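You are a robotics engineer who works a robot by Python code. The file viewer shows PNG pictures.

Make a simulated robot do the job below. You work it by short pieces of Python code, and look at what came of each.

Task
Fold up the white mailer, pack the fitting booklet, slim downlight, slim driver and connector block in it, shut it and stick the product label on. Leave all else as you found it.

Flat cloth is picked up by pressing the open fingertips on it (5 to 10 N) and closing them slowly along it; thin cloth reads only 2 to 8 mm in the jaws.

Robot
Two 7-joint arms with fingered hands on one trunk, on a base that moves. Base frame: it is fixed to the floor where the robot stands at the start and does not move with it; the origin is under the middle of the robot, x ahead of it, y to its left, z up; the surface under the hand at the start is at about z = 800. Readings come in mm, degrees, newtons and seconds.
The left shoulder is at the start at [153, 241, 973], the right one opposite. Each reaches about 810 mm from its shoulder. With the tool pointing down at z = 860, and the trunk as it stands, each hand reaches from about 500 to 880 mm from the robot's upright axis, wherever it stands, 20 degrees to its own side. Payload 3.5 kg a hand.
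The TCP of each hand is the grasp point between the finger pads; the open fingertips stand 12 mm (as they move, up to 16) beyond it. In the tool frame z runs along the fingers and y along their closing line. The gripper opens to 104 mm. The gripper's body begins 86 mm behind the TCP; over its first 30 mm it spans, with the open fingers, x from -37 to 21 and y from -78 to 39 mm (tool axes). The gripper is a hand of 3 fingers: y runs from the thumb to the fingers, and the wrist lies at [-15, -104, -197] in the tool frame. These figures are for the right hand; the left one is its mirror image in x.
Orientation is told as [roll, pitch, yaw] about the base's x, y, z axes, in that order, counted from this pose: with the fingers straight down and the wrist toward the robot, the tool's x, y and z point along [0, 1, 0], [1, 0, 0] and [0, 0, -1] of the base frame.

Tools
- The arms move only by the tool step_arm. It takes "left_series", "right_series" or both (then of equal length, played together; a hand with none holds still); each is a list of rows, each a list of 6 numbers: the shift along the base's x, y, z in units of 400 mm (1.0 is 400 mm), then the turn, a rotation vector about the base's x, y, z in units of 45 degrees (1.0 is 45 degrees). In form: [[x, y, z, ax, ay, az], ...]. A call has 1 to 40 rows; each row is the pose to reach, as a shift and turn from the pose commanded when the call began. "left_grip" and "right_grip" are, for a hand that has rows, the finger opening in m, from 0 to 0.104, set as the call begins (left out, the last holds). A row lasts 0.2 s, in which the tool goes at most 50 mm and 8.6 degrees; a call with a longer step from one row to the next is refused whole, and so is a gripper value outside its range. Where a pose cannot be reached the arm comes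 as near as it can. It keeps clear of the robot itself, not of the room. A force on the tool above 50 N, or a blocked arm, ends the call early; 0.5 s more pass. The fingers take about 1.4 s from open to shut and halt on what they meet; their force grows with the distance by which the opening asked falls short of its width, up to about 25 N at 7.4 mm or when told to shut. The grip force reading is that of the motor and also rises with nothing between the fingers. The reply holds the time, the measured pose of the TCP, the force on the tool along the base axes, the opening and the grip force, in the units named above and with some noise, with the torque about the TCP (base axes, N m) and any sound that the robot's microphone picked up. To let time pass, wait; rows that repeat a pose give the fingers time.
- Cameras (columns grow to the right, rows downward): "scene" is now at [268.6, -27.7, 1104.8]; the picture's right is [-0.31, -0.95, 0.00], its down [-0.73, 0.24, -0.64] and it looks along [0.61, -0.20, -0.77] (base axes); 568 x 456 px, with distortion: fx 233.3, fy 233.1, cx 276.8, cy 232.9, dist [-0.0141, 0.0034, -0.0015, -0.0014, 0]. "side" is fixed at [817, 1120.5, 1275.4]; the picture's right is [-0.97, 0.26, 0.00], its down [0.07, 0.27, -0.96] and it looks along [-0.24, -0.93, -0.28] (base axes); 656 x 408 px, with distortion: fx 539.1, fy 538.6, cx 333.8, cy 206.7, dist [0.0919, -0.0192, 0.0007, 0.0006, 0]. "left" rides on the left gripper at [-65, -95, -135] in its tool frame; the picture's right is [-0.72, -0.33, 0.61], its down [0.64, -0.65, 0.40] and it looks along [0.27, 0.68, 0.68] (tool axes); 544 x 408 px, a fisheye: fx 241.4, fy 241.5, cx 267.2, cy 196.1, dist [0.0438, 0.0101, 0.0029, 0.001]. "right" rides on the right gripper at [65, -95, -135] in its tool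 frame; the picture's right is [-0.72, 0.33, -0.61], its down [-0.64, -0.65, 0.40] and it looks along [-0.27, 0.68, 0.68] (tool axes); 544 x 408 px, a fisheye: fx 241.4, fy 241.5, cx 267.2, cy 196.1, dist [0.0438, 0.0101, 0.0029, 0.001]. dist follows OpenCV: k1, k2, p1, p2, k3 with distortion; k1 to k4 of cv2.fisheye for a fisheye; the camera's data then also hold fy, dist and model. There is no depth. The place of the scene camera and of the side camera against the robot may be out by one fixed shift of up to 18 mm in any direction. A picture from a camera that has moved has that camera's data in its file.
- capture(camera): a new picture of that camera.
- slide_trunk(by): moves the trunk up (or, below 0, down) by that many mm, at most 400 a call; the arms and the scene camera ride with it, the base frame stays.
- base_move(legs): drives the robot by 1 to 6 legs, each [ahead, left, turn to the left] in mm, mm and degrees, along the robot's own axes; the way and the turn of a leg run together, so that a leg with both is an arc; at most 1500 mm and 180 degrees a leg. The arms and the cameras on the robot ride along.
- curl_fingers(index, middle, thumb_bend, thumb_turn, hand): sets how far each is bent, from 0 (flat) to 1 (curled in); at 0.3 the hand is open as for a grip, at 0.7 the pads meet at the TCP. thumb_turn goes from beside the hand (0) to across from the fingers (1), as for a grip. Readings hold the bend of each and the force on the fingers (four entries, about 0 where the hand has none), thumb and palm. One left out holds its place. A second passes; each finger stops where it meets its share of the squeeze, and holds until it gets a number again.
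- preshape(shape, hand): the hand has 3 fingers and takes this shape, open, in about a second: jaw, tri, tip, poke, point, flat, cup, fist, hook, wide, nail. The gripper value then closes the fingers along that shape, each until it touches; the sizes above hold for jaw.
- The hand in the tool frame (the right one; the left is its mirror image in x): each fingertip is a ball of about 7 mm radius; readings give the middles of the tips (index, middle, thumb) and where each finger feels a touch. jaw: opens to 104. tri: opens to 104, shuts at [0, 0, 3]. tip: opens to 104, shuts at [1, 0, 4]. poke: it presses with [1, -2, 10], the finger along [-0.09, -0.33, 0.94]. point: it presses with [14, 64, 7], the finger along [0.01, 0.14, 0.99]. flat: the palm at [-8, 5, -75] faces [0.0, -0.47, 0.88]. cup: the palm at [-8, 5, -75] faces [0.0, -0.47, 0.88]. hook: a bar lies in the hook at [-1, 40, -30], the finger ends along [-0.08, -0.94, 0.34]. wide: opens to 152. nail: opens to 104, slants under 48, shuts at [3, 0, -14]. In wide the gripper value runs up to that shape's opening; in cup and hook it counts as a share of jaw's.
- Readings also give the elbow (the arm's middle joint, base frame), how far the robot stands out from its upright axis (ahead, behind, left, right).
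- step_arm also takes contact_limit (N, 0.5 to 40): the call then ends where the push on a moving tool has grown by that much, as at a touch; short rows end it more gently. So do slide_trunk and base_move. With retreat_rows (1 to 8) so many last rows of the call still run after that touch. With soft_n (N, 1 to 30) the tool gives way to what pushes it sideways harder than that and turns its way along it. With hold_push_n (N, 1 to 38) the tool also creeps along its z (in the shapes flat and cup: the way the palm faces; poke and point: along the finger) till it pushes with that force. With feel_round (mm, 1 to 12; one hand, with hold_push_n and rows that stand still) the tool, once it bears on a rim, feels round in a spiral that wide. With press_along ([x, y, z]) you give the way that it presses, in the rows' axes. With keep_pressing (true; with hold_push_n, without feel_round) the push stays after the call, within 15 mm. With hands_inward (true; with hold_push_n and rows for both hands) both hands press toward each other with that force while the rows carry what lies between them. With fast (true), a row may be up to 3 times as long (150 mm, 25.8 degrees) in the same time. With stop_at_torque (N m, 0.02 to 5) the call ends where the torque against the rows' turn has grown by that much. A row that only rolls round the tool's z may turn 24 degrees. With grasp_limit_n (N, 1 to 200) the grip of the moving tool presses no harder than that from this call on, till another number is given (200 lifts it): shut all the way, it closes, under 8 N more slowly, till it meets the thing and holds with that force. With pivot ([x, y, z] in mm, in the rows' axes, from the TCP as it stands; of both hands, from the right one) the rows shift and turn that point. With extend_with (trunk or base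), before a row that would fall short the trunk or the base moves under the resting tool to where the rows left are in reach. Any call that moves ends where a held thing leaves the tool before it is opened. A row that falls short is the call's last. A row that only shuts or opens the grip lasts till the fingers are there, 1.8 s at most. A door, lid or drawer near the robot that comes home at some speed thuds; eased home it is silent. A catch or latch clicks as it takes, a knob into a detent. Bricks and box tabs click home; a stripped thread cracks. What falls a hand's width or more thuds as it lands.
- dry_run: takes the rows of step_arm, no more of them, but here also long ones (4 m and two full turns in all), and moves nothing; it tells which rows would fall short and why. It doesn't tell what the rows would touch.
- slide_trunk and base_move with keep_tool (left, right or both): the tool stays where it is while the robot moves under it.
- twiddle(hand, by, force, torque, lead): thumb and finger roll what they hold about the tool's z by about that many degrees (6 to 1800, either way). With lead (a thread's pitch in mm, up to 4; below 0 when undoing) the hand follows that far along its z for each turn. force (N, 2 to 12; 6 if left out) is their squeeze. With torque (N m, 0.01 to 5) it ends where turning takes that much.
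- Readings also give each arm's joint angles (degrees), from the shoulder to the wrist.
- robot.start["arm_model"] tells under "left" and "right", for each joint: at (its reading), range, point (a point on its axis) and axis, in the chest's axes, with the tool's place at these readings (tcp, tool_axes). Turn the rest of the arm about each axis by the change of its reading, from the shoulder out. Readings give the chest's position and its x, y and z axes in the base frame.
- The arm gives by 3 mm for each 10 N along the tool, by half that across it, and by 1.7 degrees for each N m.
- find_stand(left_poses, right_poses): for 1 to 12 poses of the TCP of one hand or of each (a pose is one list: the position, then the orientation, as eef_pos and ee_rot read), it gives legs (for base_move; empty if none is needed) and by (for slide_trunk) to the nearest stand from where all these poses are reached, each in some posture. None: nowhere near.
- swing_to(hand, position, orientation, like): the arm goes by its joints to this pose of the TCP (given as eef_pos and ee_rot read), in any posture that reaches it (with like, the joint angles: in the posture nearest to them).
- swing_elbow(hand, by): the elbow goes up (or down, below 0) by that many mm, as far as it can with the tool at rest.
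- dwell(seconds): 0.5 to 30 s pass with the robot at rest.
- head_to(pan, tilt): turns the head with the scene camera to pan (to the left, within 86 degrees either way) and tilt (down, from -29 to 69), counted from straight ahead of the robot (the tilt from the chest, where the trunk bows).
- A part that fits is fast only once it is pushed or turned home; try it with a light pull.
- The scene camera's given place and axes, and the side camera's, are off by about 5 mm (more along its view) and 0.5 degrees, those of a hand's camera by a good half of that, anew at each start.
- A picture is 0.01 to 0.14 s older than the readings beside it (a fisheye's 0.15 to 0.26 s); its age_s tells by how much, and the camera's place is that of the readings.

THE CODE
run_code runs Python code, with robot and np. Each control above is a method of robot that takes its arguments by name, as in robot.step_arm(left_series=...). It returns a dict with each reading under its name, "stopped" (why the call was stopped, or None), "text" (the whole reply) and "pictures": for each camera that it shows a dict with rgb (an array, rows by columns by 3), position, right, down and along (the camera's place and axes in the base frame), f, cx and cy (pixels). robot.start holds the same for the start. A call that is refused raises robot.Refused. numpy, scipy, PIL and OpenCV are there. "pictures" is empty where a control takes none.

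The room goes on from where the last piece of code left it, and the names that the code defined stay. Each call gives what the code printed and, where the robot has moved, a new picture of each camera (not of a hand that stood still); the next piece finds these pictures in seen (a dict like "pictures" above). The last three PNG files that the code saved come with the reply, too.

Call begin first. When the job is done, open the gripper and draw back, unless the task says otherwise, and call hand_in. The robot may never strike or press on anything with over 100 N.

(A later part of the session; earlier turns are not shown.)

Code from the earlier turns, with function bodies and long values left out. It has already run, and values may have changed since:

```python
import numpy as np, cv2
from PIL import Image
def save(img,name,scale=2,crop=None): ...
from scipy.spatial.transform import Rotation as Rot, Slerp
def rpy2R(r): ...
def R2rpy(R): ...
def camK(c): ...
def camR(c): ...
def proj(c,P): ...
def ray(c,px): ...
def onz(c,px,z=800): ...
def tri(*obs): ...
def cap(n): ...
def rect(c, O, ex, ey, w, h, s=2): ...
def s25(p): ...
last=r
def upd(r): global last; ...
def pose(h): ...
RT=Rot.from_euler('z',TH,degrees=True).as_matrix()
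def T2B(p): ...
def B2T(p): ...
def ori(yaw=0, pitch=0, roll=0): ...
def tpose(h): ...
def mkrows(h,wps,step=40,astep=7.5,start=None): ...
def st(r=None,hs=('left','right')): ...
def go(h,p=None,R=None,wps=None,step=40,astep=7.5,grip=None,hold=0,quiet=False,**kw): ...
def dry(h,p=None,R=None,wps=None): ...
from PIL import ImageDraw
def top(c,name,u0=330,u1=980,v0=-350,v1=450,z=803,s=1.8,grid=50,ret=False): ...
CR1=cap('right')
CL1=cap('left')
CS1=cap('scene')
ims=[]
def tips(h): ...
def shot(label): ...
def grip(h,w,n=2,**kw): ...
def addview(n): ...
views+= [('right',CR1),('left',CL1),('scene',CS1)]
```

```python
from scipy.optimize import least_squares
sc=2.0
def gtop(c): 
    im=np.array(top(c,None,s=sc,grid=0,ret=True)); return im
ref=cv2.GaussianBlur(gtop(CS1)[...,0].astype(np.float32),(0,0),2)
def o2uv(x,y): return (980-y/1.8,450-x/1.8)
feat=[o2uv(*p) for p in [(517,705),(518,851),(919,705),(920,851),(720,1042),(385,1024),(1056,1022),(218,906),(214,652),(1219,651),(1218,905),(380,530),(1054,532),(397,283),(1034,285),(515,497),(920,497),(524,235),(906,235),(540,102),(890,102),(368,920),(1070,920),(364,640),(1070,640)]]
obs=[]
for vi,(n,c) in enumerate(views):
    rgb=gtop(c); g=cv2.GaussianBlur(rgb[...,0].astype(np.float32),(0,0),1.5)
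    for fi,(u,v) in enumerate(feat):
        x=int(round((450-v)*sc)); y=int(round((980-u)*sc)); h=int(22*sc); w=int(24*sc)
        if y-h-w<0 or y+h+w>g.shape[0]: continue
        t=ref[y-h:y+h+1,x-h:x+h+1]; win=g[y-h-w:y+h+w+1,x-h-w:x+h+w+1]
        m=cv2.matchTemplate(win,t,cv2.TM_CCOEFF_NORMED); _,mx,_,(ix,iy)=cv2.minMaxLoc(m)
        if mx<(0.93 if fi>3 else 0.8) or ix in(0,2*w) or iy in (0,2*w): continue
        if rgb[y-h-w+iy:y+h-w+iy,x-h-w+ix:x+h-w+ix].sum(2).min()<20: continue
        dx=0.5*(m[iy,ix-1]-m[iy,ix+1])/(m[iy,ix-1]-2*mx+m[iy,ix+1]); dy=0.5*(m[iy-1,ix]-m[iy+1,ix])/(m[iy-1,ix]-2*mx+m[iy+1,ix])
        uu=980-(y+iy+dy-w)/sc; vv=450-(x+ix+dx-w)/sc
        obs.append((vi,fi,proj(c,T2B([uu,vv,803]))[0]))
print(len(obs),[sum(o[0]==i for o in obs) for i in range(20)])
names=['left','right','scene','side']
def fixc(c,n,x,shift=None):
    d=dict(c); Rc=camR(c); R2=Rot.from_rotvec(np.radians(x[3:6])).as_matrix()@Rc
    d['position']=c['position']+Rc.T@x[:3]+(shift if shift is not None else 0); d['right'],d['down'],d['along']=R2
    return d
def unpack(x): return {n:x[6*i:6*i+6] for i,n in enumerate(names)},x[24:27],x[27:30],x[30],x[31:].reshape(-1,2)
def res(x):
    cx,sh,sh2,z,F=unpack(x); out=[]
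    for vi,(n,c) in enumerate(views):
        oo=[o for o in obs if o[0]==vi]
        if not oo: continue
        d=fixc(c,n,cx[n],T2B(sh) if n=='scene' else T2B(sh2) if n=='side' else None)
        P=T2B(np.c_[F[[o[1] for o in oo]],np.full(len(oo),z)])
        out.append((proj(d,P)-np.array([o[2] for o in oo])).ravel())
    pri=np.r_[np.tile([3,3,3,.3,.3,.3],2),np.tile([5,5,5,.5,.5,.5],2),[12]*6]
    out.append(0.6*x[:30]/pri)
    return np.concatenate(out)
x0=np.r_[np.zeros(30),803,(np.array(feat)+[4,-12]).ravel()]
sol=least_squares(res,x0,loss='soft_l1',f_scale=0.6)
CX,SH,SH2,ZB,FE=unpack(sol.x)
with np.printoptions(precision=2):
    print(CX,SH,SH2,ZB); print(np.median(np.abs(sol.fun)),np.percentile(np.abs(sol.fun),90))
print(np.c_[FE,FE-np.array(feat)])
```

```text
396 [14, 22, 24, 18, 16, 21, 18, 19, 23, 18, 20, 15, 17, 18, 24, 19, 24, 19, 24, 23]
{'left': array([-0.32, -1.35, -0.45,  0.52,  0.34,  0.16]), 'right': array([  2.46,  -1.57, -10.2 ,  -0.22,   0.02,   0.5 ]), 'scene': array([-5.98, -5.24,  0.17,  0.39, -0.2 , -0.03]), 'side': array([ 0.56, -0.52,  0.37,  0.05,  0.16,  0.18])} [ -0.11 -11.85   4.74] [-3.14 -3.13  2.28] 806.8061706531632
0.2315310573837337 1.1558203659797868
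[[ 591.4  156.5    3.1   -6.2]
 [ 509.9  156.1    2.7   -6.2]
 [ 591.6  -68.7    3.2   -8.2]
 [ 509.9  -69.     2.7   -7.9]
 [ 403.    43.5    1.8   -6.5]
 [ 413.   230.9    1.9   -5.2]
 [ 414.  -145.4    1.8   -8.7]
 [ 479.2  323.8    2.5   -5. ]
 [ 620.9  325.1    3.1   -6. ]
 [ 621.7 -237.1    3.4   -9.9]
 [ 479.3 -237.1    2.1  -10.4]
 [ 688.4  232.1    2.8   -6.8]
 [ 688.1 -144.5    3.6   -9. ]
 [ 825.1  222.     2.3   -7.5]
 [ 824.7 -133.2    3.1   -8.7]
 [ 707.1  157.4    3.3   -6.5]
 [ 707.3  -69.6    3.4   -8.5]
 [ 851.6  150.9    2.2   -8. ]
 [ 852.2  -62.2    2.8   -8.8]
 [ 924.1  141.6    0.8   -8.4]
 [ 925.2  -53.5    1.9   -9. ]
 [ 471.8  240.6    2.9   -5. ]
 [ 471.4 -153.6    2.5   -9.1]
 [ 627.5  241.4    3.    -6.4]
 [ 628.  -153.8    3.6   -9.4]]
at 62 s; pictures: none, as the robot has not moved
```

```python
def tipsT(h):
    p,R=tpose(h); return p+tips(h)@R.T
def touch(h,d,lim=2,step=3,**kw):
    p,R=tpose(h); return go(h,p+np.array(d,float),R,step=step,contact_limit=lim,quiet=True,**kw)
upd(robot.preshape(shape='poke',hand='right'))
R=ori(20,15)
tv=[]
for u,v in [(550,0),(440,-200),(670,-190),(550,-200)]:
    go('right',[u,v,840],R,quiet=True,hold=1)
    tv.append((cap('scene'),tipsT('right')[0]))
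    go('right',[u,v,822],R,quiet=True)
    r=touch('right',[0,0,-20],lim=1.5,step=1)
    r=upd(robot.dwell(seconds=0.5))
    print(u,v,tipsT('right')[0],B2T(r['right_ft_force']),r['right_finger forces'])
    go('right',[u,v,840],R,quiet=True)
print(r['text'])
```

```text
STOPPED: stopped in row 14 (right hand): the force on the tool changed by as much as was asked; the commanded pose now lies on the row's line, as far along as the tool got
R [552.5   0.4 813.3] z [0.25, 0.08, -0.97] y [0.91, 0.33, 0.26] F [-0.3  0.   1.4] w 0.0 ff [0.8, 0.0, 0.0, 0.0, 0.0, 0.0] q [110, 25, -88, 126, 38, -84, 82]
550 0 [553.3   3.4 809.8] [-0.4  0.2  0.6] [0.4, 0.1, 0.1, 0.1, 0.0, 0.0]
440 -200 [504.9 -83.6 821.1] [0.1 0.3 0.5] [0.0, 0.0, 0.0, 0.0, 0.0, 0.0]
STOPPED: stopped in row 2 (right hand): the force on the tool changed by as much as was asked; the commanded pose now lies on the row's line, as far along as the tool got
R [ 675.  -192.3  845.1] z [0.3, 0.1, -0.95] y [0.89, 0.31, 0.32] F [-4.  -3.1  5.1] w 0.0 ff [0.1, 5.8, 0.0, 0.0, 0.1, 0.0] q [110, 55, -83, 111, 53, -53, 48]
670 -190 [ 674.8 -189.4  842.6] [-3.  -2.3  4.3] [0.0, 5.4, 0.1, 0.0, 0.0, 0.0]
STOPPED: stopped in row 14 (right hand): the force on the tool changed by as much as was asked; the commanded pose now lies on the row's line, as far along as the tool got
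R [ 551.8 -198.1  811.7] z [0.24, 0.08, -0.97] y [0.91, 0.33, 0.26] F [-0.   0.4  0.7] w 0.0 ff [0.5, 0.0, 0.0, 0.1, 0.1, 0.0] q [108, 69, -84, 138, 47, -61, 60]
550 -200 [ 550.5 -195.3  808.7] [-0.2  1.  -0.5] [0.1, 0.1, 0.1, 0.1, 0.1, 0.0]
time: 87.1
left_eef_pos: [649.9, 190.4, 1017.3]
left_ee_rot: [0.1, -10.1, -47.6]
left_ft_force: [0.0, 0.1, 0.4]
left_mean force: [0.12, -0.47, -0.67]
left_wrist_torque: [-0.02, 0.03, 0.0]
left_grip_width: 103.8
left_gripper_force: 0.1
left_shape: jaw
left_bend: [0.3, 0.3, 0.3, 0.97]
left_finger forces: [0.0, 0.0, 0.0, 0.0, 0.0, 0.0]
left_fingertips: [[-5.5, 57.7, 2.6], [11.0, 59.3, 3.8], [0.3, -58.8, 2.7]]
left_joint angles: [122.3, 75.4, -58.1, 96.7, 102.2, -84.1, -3.0]
left_elbow: [397.7, 422.3, 1003.9]
right_eef_pos: [464.6, -357.8, 811.6]
right_ee_rot: [-0.4, -14.9, 2.2]
right_ft_force: [0.1, 1.0, -0.5]
right_mean force: [-0.01, -0.02, 0.42]
right_wrist_torque: [-0.01, 0.03, 0.01]
right_grip_width: 0.0
right_gripper_force: 0.1
right_shape: poke
right_bend: [0.71, 0.93, 1.0, 1.0]
right_finger forces: [0.1, 0.1, 0.1, 0.1, 0.1, 0.0]
right_fingertips: [[3.1, -1.1, 2.7], [-9.4, -2.5, -46.6], [5.8, -3.1, -40.9]]
right_joint angles: [107.7, 68.9, -84.3, 138.0, 47.3, -60.9, 59.6]
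right_elbow: [113.9, -580.2, 964.1]
trunk travel left (down, up): [-74.0, 680.0]
robot x, y, heading: [0.9, 0.7, -18.0]
stands out: [631.0, 240.0, 590.0, 572.0]
chest position: [127.7, -42.3, 979.4]
chest axes: [[0.8826, -0.286, -0.3732], [0.3083, 0.9513, 0.0], [0.355, -0.1151, 0.9278]]
head pan, tilt: [8.0, 32.9]
at 88 s; pictures: scene, right, side
```

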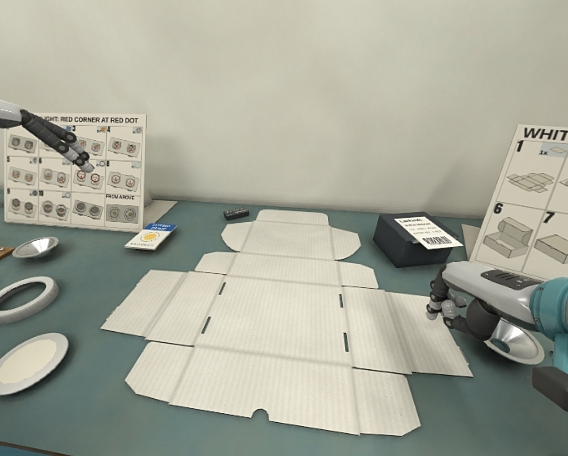

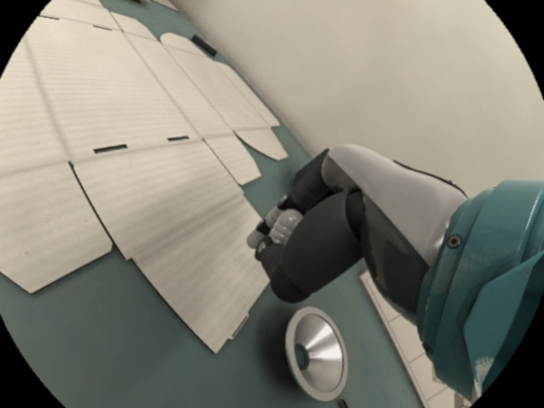

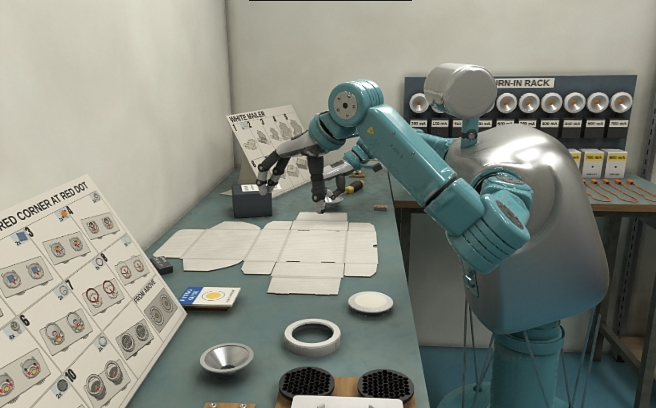

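```python
def go(h,p=None,R=None,wps=None,step=40,astep=7.5,grip=None,hold=0,quiet=False,**kw):
    wps=wps or [(p,R)]
    rows=mkrows(h,wps,step,astep); rows+= [rows[-1]]*hold
    assert len(rows)<=40,len(rows)
    a={h+'_series':rows}
    if grip is not None: a[h+'_grip']=grip/1000
    r=upd(robot.step_arm(**a,**kw))
    pe=wps[-1][0]; err=0 if pe is None else np.linalg.norm(tpose(h)[0]-np.array(pe))
    if not quiet or r['stopped'] or (err>6 and 'hold_push_n' not in kw):
        st(r,(h,))
        if err>6: print('  !! off target by',round(err,1))
    return r
go('right',[560,-200,980],ori(30,10))
r=upd(robot.slide_trunk(by=150)); st()
print(r['chest position'],r['chest axes'],r['trunk travel left (down, up)'],r['stands out'])
ims=[]
for c,t in tv:
    d=fixc(c,'scene',CX['scene'],T2B(SH)); p=proj(d,T2B(t))[0]; p0=proj(c,T2B(t))[0]; x,y=int(p[0]),int(p[1])
    im=cv2.resize(np.pad(c['rgb'],((50,50),(50,50),(0,0)))[y+10:y+80,x+20:x+90],None,fx=6,fy=6,interpolation=cv2.INTER_CUBIC)
    rr=7*233/np.dot(T2B(t)-d['position'],d['along'])*6
    cv2.circle(im,(int((p[0]-x+30.5)*6),int((p[1]-y+40.5)*6)),int(rr),(255,0,0),1); cv2.circle(im,(int((p0[0]-x+30.5)*6),int((p0[1]-y+40.5)*6)),int(rr),(0,0,255),1); ims.append(im)
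Image.fromarray(np.hstack(ims)).save('a.png')
def res2(x): return np.r_[res(x),(x[30]-802.3)*10]
sol=least_squares(res2,sol.x,loss='soft_l1',f_scale=0.6)
CX,SH,SH2,ZB,FE=unpack(sol.x)
with np.printoptions(precision=2):
    print(CX,SH,SH2,ZB); print(np.median(np.abs(sol.fun)),np.percentile(np.abs(sol.fun),90))
print(FE)
```

```text
R [ 560.7 -202.6  980.4] z [0.15, 0.09, -0.98] y [0.85, 0.5, 0.18] F [-0.1 -0.4  0.2] w 0.0 ff [0.0, 0.0, 0.0, 0.0, 0.0, 0.0] q [126, 61, -70, 117, 89, -74, 30]
L [ 558.9  380.9 1164.3] z [0.15, -0.09, -0.98] y [0.85, -0.49, 0.18] F [-0.  -0.3  0.2] w 103.8 ff [0.0, 0.0, 0.0, 0.1, 0.1, 0.1] q [93, 57, -31, 84, 84, -95, -8]
R [ 561.5 -202.1 1130.2] z [0.15, 0.09, -0.98] y [0.85, 0.5, 0.18] F [ 0.7  0.4 -0.6] w 0.0 ff [0.1, 0.0, 0.1, 0.1, 0.0, 0.0] q [95, 47, -45, 103, 76, -86, 20]
[65.9, -22.2, 1134.4] [[0.9335, -0.3026, -0.1924], [0.3083, 0.9513, 0.0], [0.183, -0.0593, 0.9813]] [-229.0, 525.0] [631.0, 240.0, 558.0, 523.0]
{'left': array([2.07, 0.39, 2.39, 0.53, 0.3 , 0.15]), 'right': array([ 0.02, -0.03, -7.4 , -0.17,  0.05,  0.52]), 'scene': array([-5.9 , -5.27,  0.28,  0.39, -0.21, -0.04]), 'side': array([0.5 , 0.08, 0.45, 0.05, 0.14, 0.18])} [ -0.35 -11.83   0.51] [-2.78 -2.54 -1.17] 802.3318171822132
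0.23733102376468196 1.129194571630268
[[ 591.5  156.6]
 [ 510.   156.2]
 [ 591.5  -68.9]
 [ 509.8  -69.2]
 [ 402.8   43.5]
 [ 413.   231. ]
 [ 414.  -145.6]
 [ 479.2  323.9]
 [ 621.   325.2]
 [ 621.7 -237.4]
 [ 479.2 -237.2]
 [ 688.6  232.1]
 [ 688.1 -144.7]
 [ 825.3  222. ]
 [ 824.8 -133.5]
 [ 707.3  157.3]
 [ 707.3  -69.7]
 [ 851.8  150.8]
 [ 852.3  -62.4]
 [ 924.2  141.4]
 [ 925.3  -53.7]
 [ 471.8  240.6]
 [ 471.3 -153.7]
 [ 627.6  241.6]
 [ 628.  -154.1]]
at 92 s; pictures: scene, right, left, side, a.png
```

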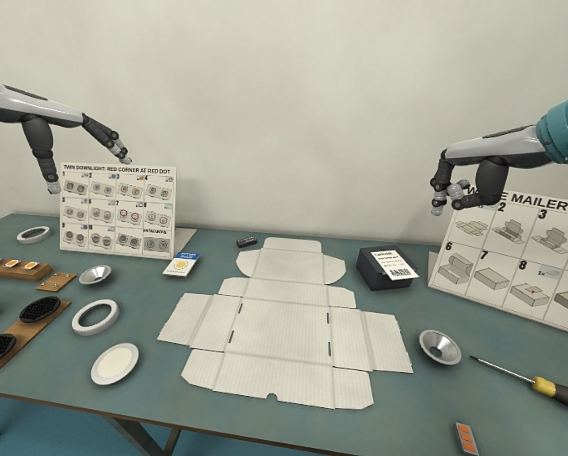

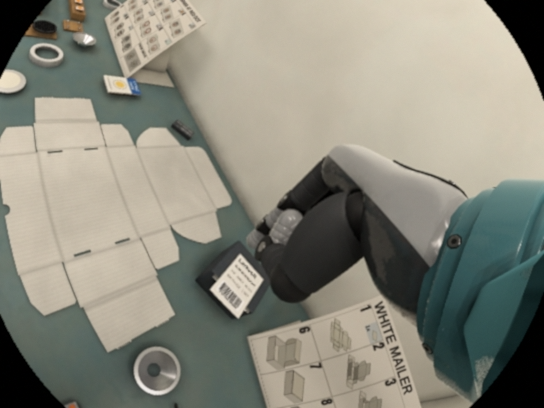

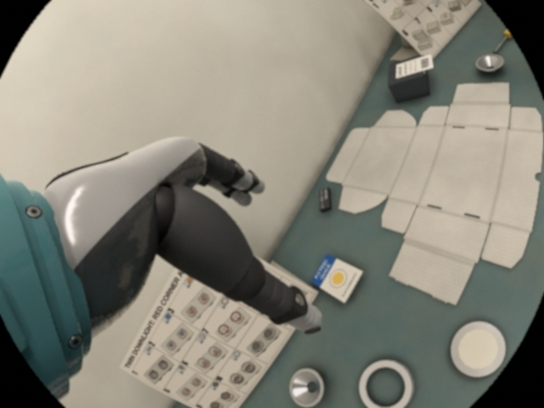

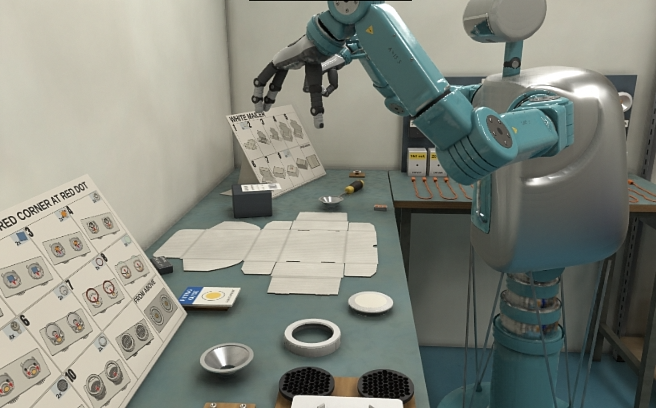

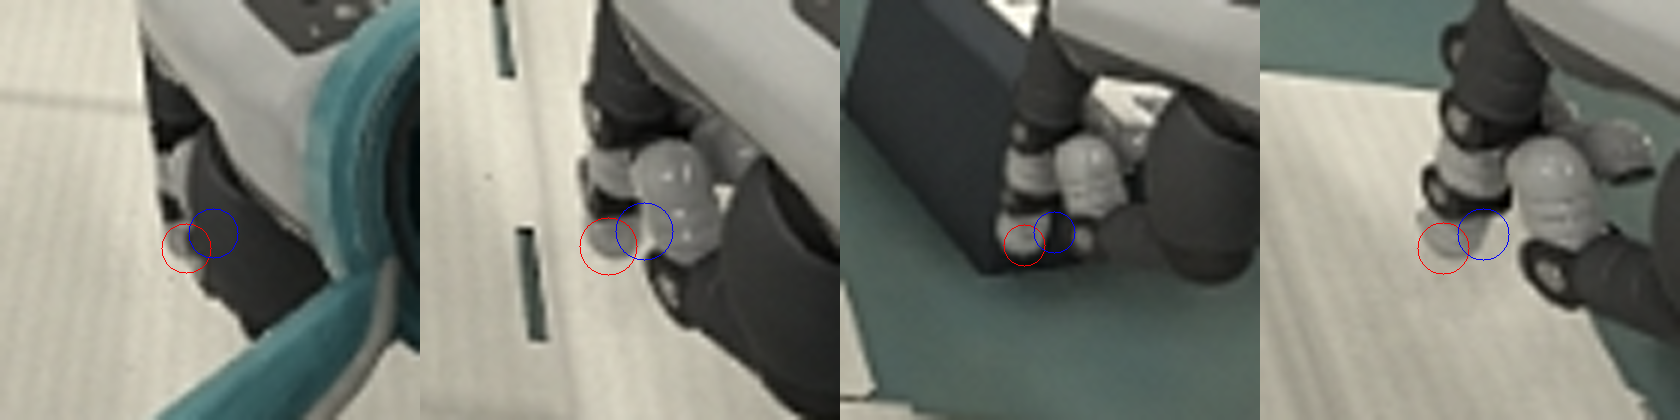

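```python
def FX(c,n): return fixc(c,n,CX[n],T2B(SH) if n=='scene' else T2B(SH2) if n=='side' else None)
def cam(n): return FX(cap(n),n)
def pT(c,P): return proj(c,T2B(P))
def onT(c,px,z=802.3): return B2T(onz(c,px,z))
def triT(*o):
    P,e=tri(*o); return B2T(P),e
AM=robot.start['arm_model']
def chest():
    return B2T(last['chest position']), RT.T@np.array(last['chest axes']).T
def fk(h,q,ch=None):
    m=AM[h]; cp,cR=ch or chest(); R=np.eye(3); t=np.zeros(3); pts=[]
    for i in range(7):
        pt=np.array(m['point'][i]); pts.append(R@pt+t)
        Ri=Rot.from_rotvec(np.radians(q[i]-m['at'][i])*np.array(m['axis'][i])).as_matrix()
        t=t+R@(pt-Ri@pt); R=R@Ri
    p=R@np.array(m['tcp'])+t; Rt=R@np.array(m['tool_axes']).T
    return cp+cR@p,cR@Rt,cp+np.array(pts)@cR.T
for h in ('left','right'):
    p,R,pts=fk(h,last[h+'_joint angles']); print(p,tpose(h)[0],np.abs(R-tpose(h)[1]).max(),pts[3],B2T(last[h+'_elbow']))
# ---- box model (table frame); board mid-plane at z=801
BOX=dict(u=550.7,v=43.7,yaw=0,F=0,B=0,lid=0,tuck=0,FL=0,FR=0,BL=0,BR=0,L=0,R=0,L2=0,L3=0,R2=0,R3=0,DL=0,DR=0)
def hinge(pt,ax,ang):
    M=np.eye(4); R=Rot.from_rotvec(np.radians(ang)*np.array(ax,float)).as_matrix(); M[:3,:3]=R; M[:3,3]=np.array(pt)-R@np.array(pt); return M
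def frames(b):
    W=hinge([0,0,0],[0,0,1],b['yaw']); W[:3,3]=[b['u'],b['v'],801.3]
    f={'base':W}
    f['F']=W@hinge([-77,0,0],[0,1,0],b['F']); f['B']=W@hinge([77,0,0],[0,-1,0],b['B'])
    f['lid']=f['B']@hinge([156.5,0,0],[0,-1,0],b['lid']); f['tuck']=f['lid']@hinge([306,0,0],[0,-1,0],b['tuck'])
    for s,n in((1,'L'),(-1,'R')):
        f['F'+n]=f['F']@hinge([0,s*114.5,0],[s,0,0],b['F'+n]); f['B'+n]=f['B']@hinge([0,s*114.5,0],[s,0,0],b['B'+n])
        f['D'+n]=f['lid']@hinge([0,s*107.5,0],[s,0,0],b['D'+n])
        f[n]=W@hinge([0,s*118,0],[s,0,0],b[n]); f[n+'2']=f[n]@hinge([0,s*197,0],[s,0,0],b[n+'2']); f[n+'3']=f[n+'2']@hinge([0,s*204.5,0],[s,0,0],b[n+'3'])
    return f
POLY={'base':[(-77,-118),(-77,118),(77,118),(77,-118)],'F':[(-77,-114.5),(-155.5,-114.5),(-155.5,114.5),(-77,114.5)],'B':[(77,-114.5),(156.5,-114.5),(156.5,114.5),(77,114.5)],
 'lid':[(156.5,-107.5),(306,-107.5),(306,107.5),(156.5,107.5)],'tuck':[(306,-103),(362,-103),(375,-97),(380,-85),(380,85),(375,97),(362,103),(306,103)]}
for s,n in((1,'L'),(-1,'R')):
    POLY['F'+n]=[(-80,s*114.5),(-80,s*188),(-137,s*188),(-150,s*163),(-154,s*114.5)]
    POLY['B'+n]=[(80,s*114.5),(80,s*188),(138,s*188),(151,s*163),(154,s*114.5)]
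    POLY['D'+n]=[(158,s*107.5),(162,s*125),(175,s*143),(195,s*161),(222,s*177.5),(275,s*177.5),(299,s*107.5)]
    POLY[n]=[(-78,s*118),(-78,s*197),(78,s*197),(78,s*118)]
    POLY[n+'2']=[(-75,s*197),(-75,s*204.5),(75,s*204.5),(75,s*197)]
    POLY[n+'3']=[(-74,s*204.5),(-71,s*281),(71,s*281),(74,s*204.5)]
def bp(panel,a,b_,n=0,box=None):
    return (frames(box or BOX)[panel]@np.array([a,b_,n,1.]))[:3]
def overlay(c,name=None,box=None,scale=2.5,crop=None,pts=None,draw=True,panels=None):
    im=c['rgb']; x0=y0=0
    if crop is not None: x0,y0,x1,y1=crop; im=im[y0:y1,x0:x1]
    im=cv2.resize(np.ascontiguousarray(im),None,fx=scale,fy=scale,interpolation=cv2.INTER_CUBIC)
    f=frames(box or BOX)
    def px(P): return ((pT(c,P)-[x0,y0]+0.5)*scale-0.5)
    if draw:
      for k,poly in POLY.items():
        if panels and k not in panels: continue
        P=np.array([(f[k]@np.array([a,b,0,1.]))[:3] for a,b in poly+poly[:1]])
        P=np.vstack([np.linspace(P[i],P[i+1],8) for i in range(len(P)-1)])
        if (((T2B(P)-c['position'])@c['along'])<10).any(): continue
        cv2.polylines(im,[np.round(px(P)*8).astype(np.int32)],False,(255,0,0),1,cv2.LINE_AA,3)
    if pts is not None:
        for p in px(pts): cv2.circle(im,(int(p[0]),int(p[1])),4,(0,0,255),1)
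    if name: Image.fromarray(im).save(name)
    return im
c=cam('scene'); overlay(c,'a.png',crop=(60,200,520,456),scale=3.5)
top(c,'b.png',u0=300,u1=980,v0=-480,v1=620,s=1.5)
```

```text
[ 559.9  379.2 1165.5] [ 558.9  380.9 1164.3] 0.002325261484599092 [ 266.6  485.4 1130.3] [ 267.5  484.7 1131.2]
[ 562.2 -202.5 1131.4] [ 561.5 -202.1 1130.2] 0.0024896184876445487 [ 311.4 -447.  1126.2] [ 310.2 -445.9 1123.6]
at 92 s; pictures: a.png, b.png
```

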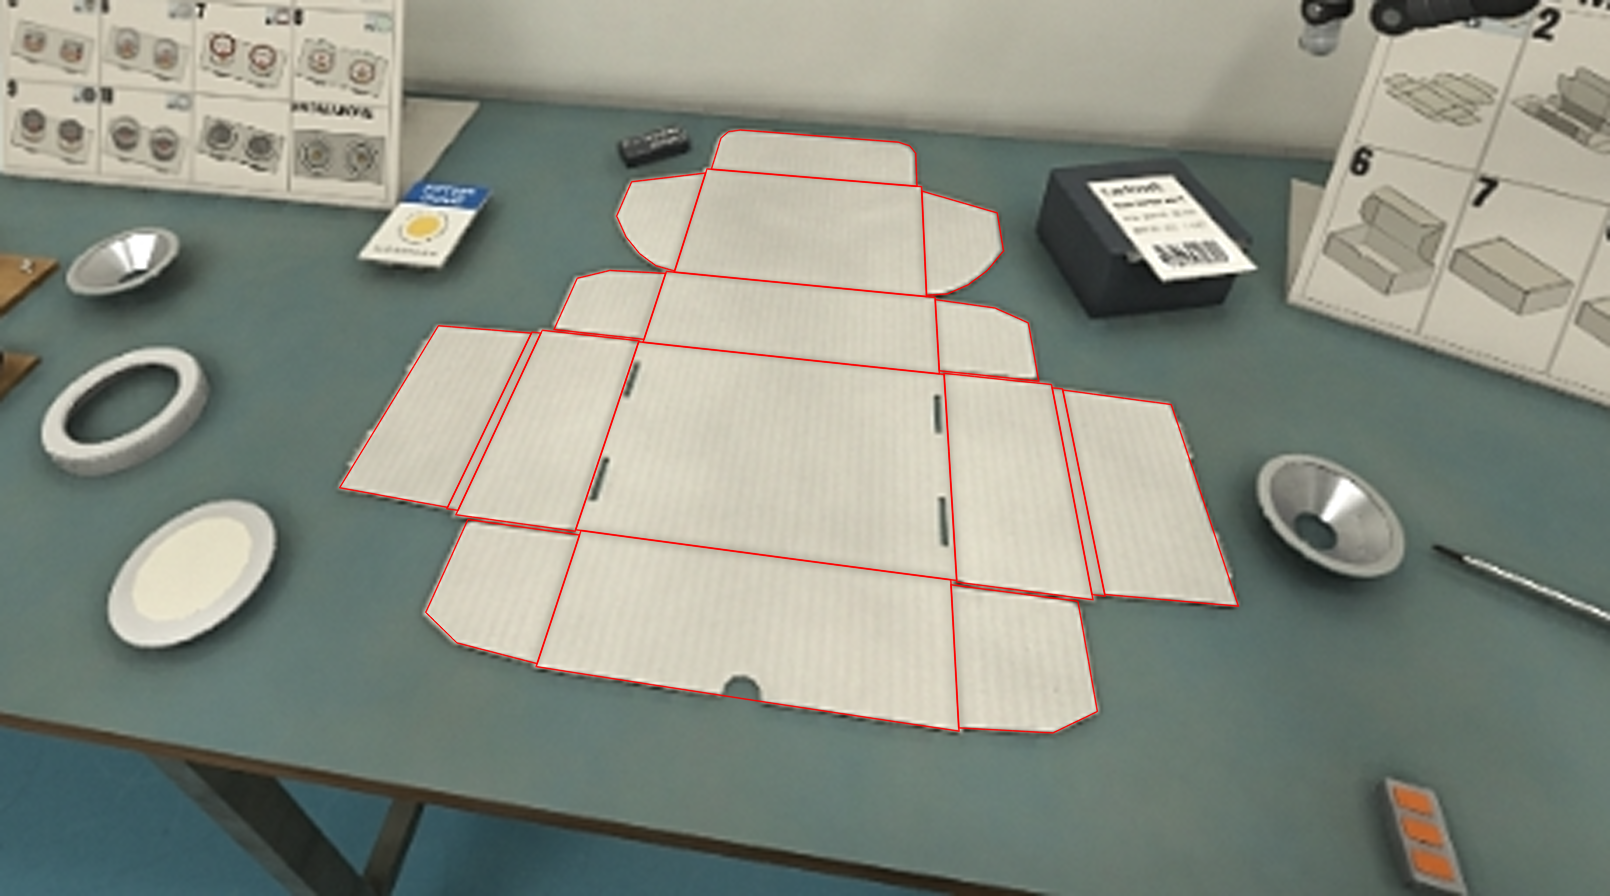

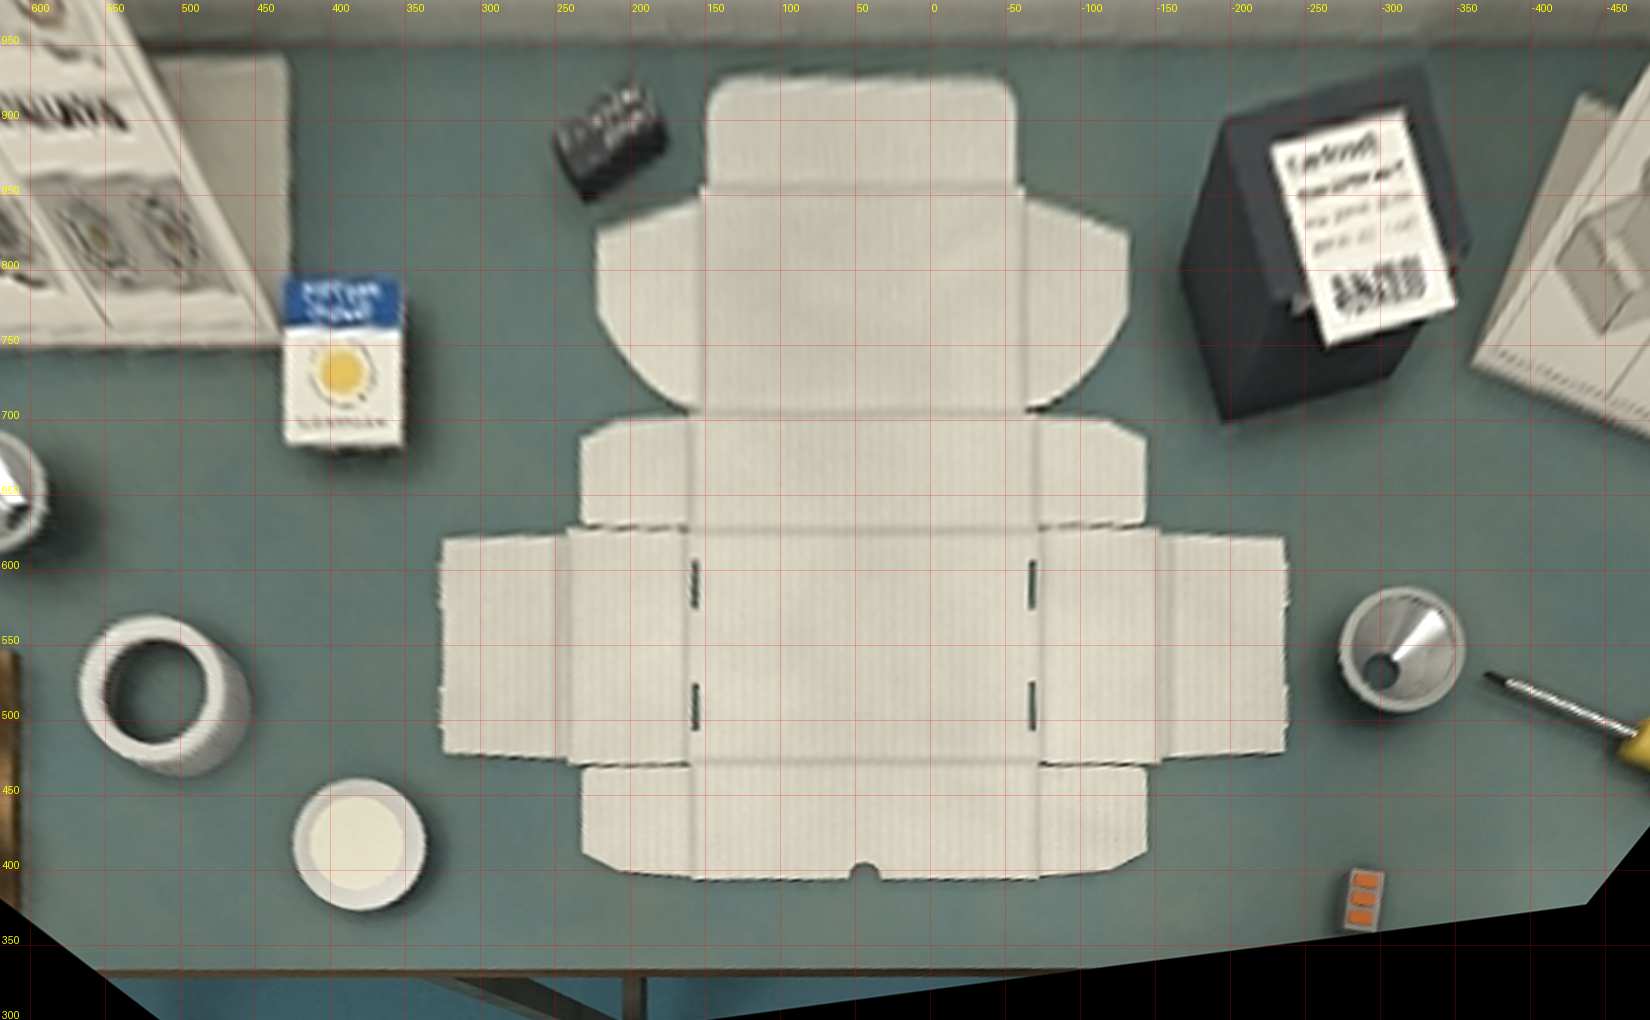

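```python
r=upd(robot.base_move(legs=[[0,44,0]])); print(r['robot x, y, heading'])
r=upd(robot.head_to(pan=0,tilt=45))
print(dry('left',wps=[([575,120,900],ori(-80,0)),([575,120,812],ori(-80,0))])['text'])
print(dry('right',wps=[([420,-20,900],ori(0,0)),([410,-20,800],ori(0,0)),([470,-20,860],ori(0,0)),([540,-20,850],ori(0,0))])['text'])
upd(robot.preshape(shape='nail',hand='right')); grip('right',45,n=4)
go('right',[520,20,1000],ori(0,0))
go('left',[600,190,1000],ori(-80,20),hold=2)
c=cam('left'); overlay(c,'a.png',draw=False,scale=3,pts=tipsT('right'))
```

```text
[12.5, 44.7, -18.1]
every row is in reach
left fingertips at the last pose, as now bent (base frame): [[569.0, -118.0, 809.0], [586.0, -121.0, 808.0], [591.0, -3.0, 810.0]]
every row is in reach
right fingertips at the last pose, as now bent (base frame): [[510.0, -183.0, 847.0], [502.0, -193.0, 897.0], [507.0, -179.0, 891.0]]
R [ 518.5   19.5 1002.1] z [-0.0, -0.01, -1.0] y [1.0, -0.0, -0.0] F [-0.6 -0.1 -0.2] w 44.8 ff [0.0, 0.1, 0.0, 0.0, 0.0, 0.0] q [96, 17, -72, 107, 52, -104, 79]
L [599.1 188.3 995.2] z [0.06, -0.34, -0.94] y [0.16, -0.93, 0.34] F [-0.5 -0.5  0.2] w 103.8 ff [0.0, 0.0, 0.0, 0.0, 0.1, 0.1] q [74, 30, -34, 73, 98, -83, -50]
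at 101 s; pictures: scene, right, left, side, a.png
```

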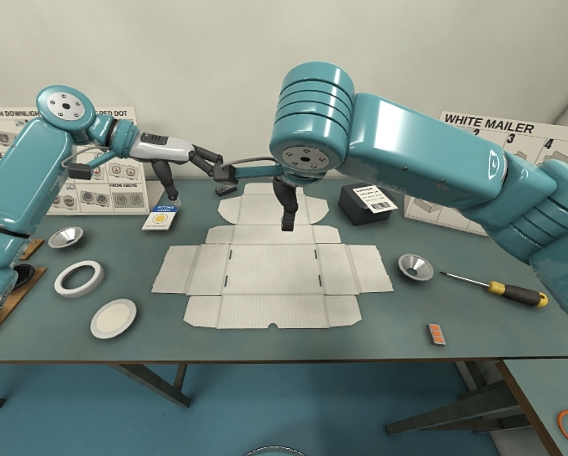

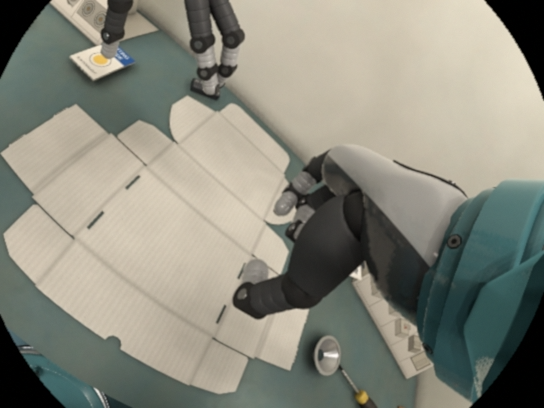

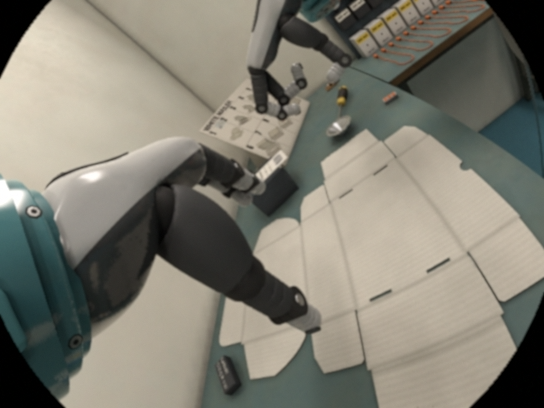

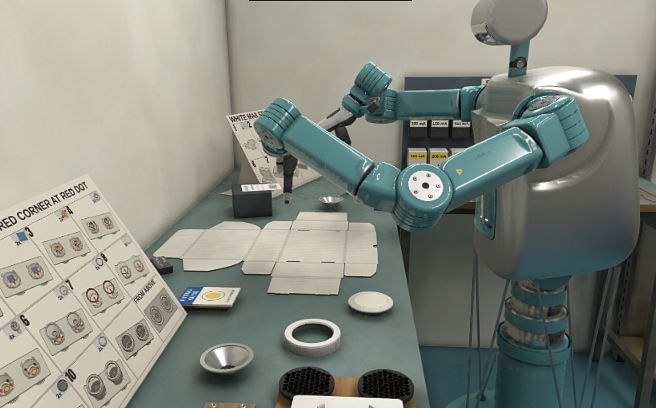

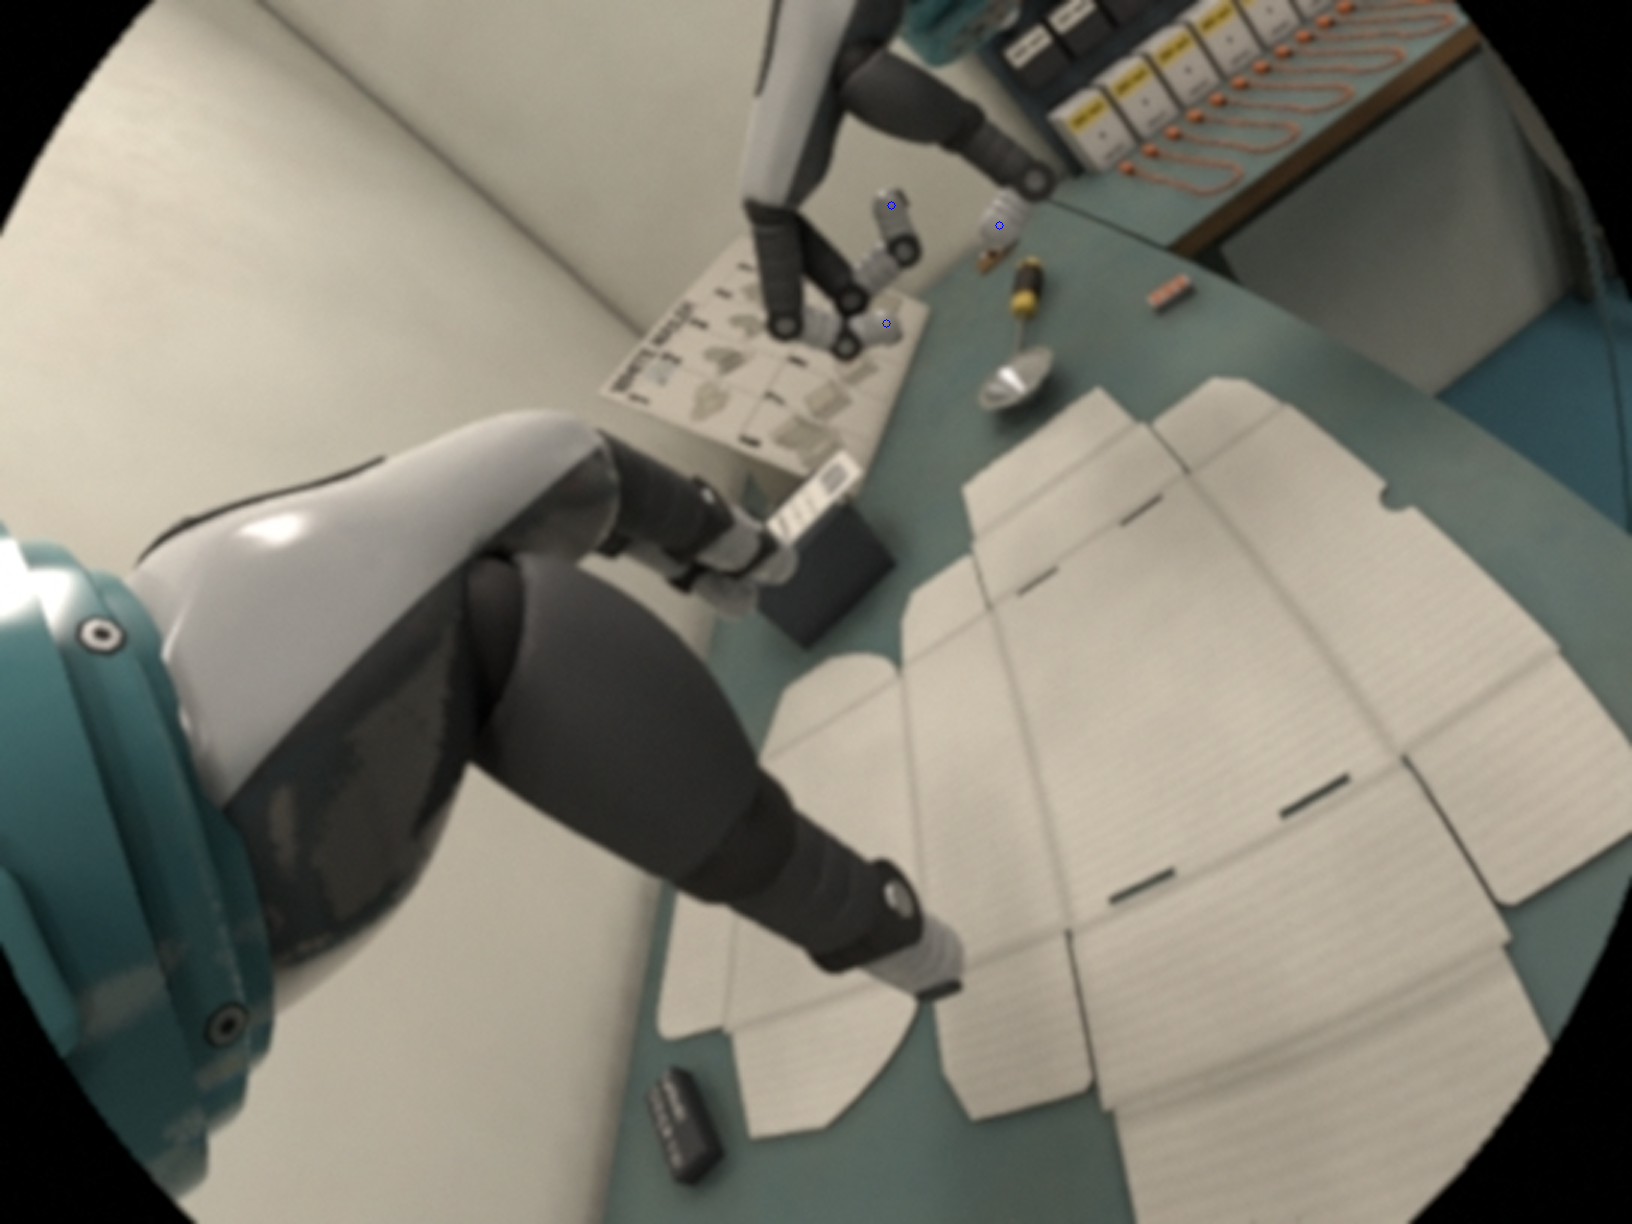

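```python
def st(r=None,hs=('left','right')):
    r=r or last
    if r.get('stopped'): print('STOPPED:',r['stopped'][:160])
    for l in r['text'].split('\n'):
        if ':' not in l or any(w in l.lower() for w in ('sound','short','heard','note','click')): print('  >',l)
    for h in hs:
        p,R=tpose(h)
        print(h[0].upper(),p,'z',np.round(R[:,2],2).tolist(),'y',np.round(R[:,1],2).tolist(),'F',B2T(r[h+'_ft_force']),'w',r[h+'_grip_width'],'ff',r[h+'_finger forces'],'elb',np.round(B2T(r[h+'_elbow'])).astype(int).tolist(),'q',np.round(r[h+'_joint angles']).astype(int).tolist())
def press(h,n=8,rows=8,keep=True,**kw):
    r=upd(robot.step_arm(**{h+'_series':[[0]*6]*rows},hold_push_n=n,keep_pressing=keep,**kw)); st(r,(h,)); return r
def tipgo(h,i,P,R,**kw):
    return go(h,np.array(P,float)-R@tips(h)[i],R,**kw)
go('right',[420,-20,900],ori(0,0))
go('left',[575,115,880],ori(-80,0),grip=50)
go('left',[575,115,822],ori(-80,0),step=20)
press('left',8)
print(tipsT('left'))
upd(robot.curl_fingers(index=0.95,hand='right')); print(last['right_bend'],tips('right'))
tipgo('right',2,[378,-15,825],ori(0,0),step=20)
r=touch('right',[0,0,-22],lim=2,step=1)
print(tipsT('right'))
c=cam('left'); overlay(c,'a.png',draw=False,scale=3,pts=tipsT('right'))
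```

```text
R [420.6 -20.2 898. ] z [0.0, 0.0, -1.0] y [1.0, -0.0, -0.0] F [-0.6 -0.6 -0.3] w 44.8 ff [0.0, 0.1, 0.1, 0.0, 0.1, 0.1] elb [360, -310, 1064] q [87, 27, -85, 134, 43, -105, 98]
L [576.  115.8 880.8] z [0.0, 0.0, -1.0] y [0.17, -0.98, -0.0] F [ 0.3 -0.6  0.2] w 49.3 ff [0.0, 0.0, 0.0, 0.1, 0.0, 0.0] elb [353, 377, 1007] q [72, 22, -50, 77, 79, -79, -38]
L [573.8 116.1 823. ] z [-0.0, 0.0, -1.0] y [0.17, -0.98, -0.0] F [ 0.   0.9 -0.2] w 49.0 ff [0.0, 0.0, 0.1, 0.1, 0.1, 0.0] elb [340, 374, 985] q [67, 21, -52, 74, 77, -74, -43]
L [574.1 114.5 815.7] z [0.0, -0.0, -1.0] y [0.17, -0.98, 0.0] F [-0.2 -0.5  8.7] w 50.2 ff [0.0, 0.0, 0.1, 0.0, 8.7, 0.1] elb [339, 375, 978] q [66, 21, -52, 73, 77, -73, -44]
[[573.6  82.1 812.1]
 [590.   84.5 812.3]
 [567.7 146.7 812.8]]
[0.84, 0.93, 0.4, 1.0] [[  5.8  -2.6 -30.9]
 [ -9.   -3.2 -46.5]
 [  1.2 -30.3 -15.1]]
R [409.4 -16.5 811.3] z [-0.0, 0.0, -1.0] y [1.0, -0.0, -0.0] F [ 0.7 -0.4  0.9] w 24.1 ff [0.1, 0.0, 0.1, 0.0, 0.0, 0.0] elb [347, -310, 1018] q [78, 27, -96, 130, 28, -99, 100]
STOPPED: stopped in row 18 (right hand): the force on the tool changed by as much as was asked; the commanded pose now lies on the row's line, as far along as the tool g
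R [409.9 -16.8 792.7] z [-0.0, 0.0, -1.0] y [1.0, -0.0, -0.0] F [0.4 0.2 0. ] w 24.1 ff [0.0, 0.0, 0.0, 0.1, 0.0, 0.0] elb [346, -308, 1010] q [77, 27, -98, 128, 25, -97, 101]
[[398.4 -11.4 841.5]
 [406.8 -25.8 839.2]
 [379.6 -15.6 807.9]]
at 114 s; pictures: scene, right, left, side, a.png
```

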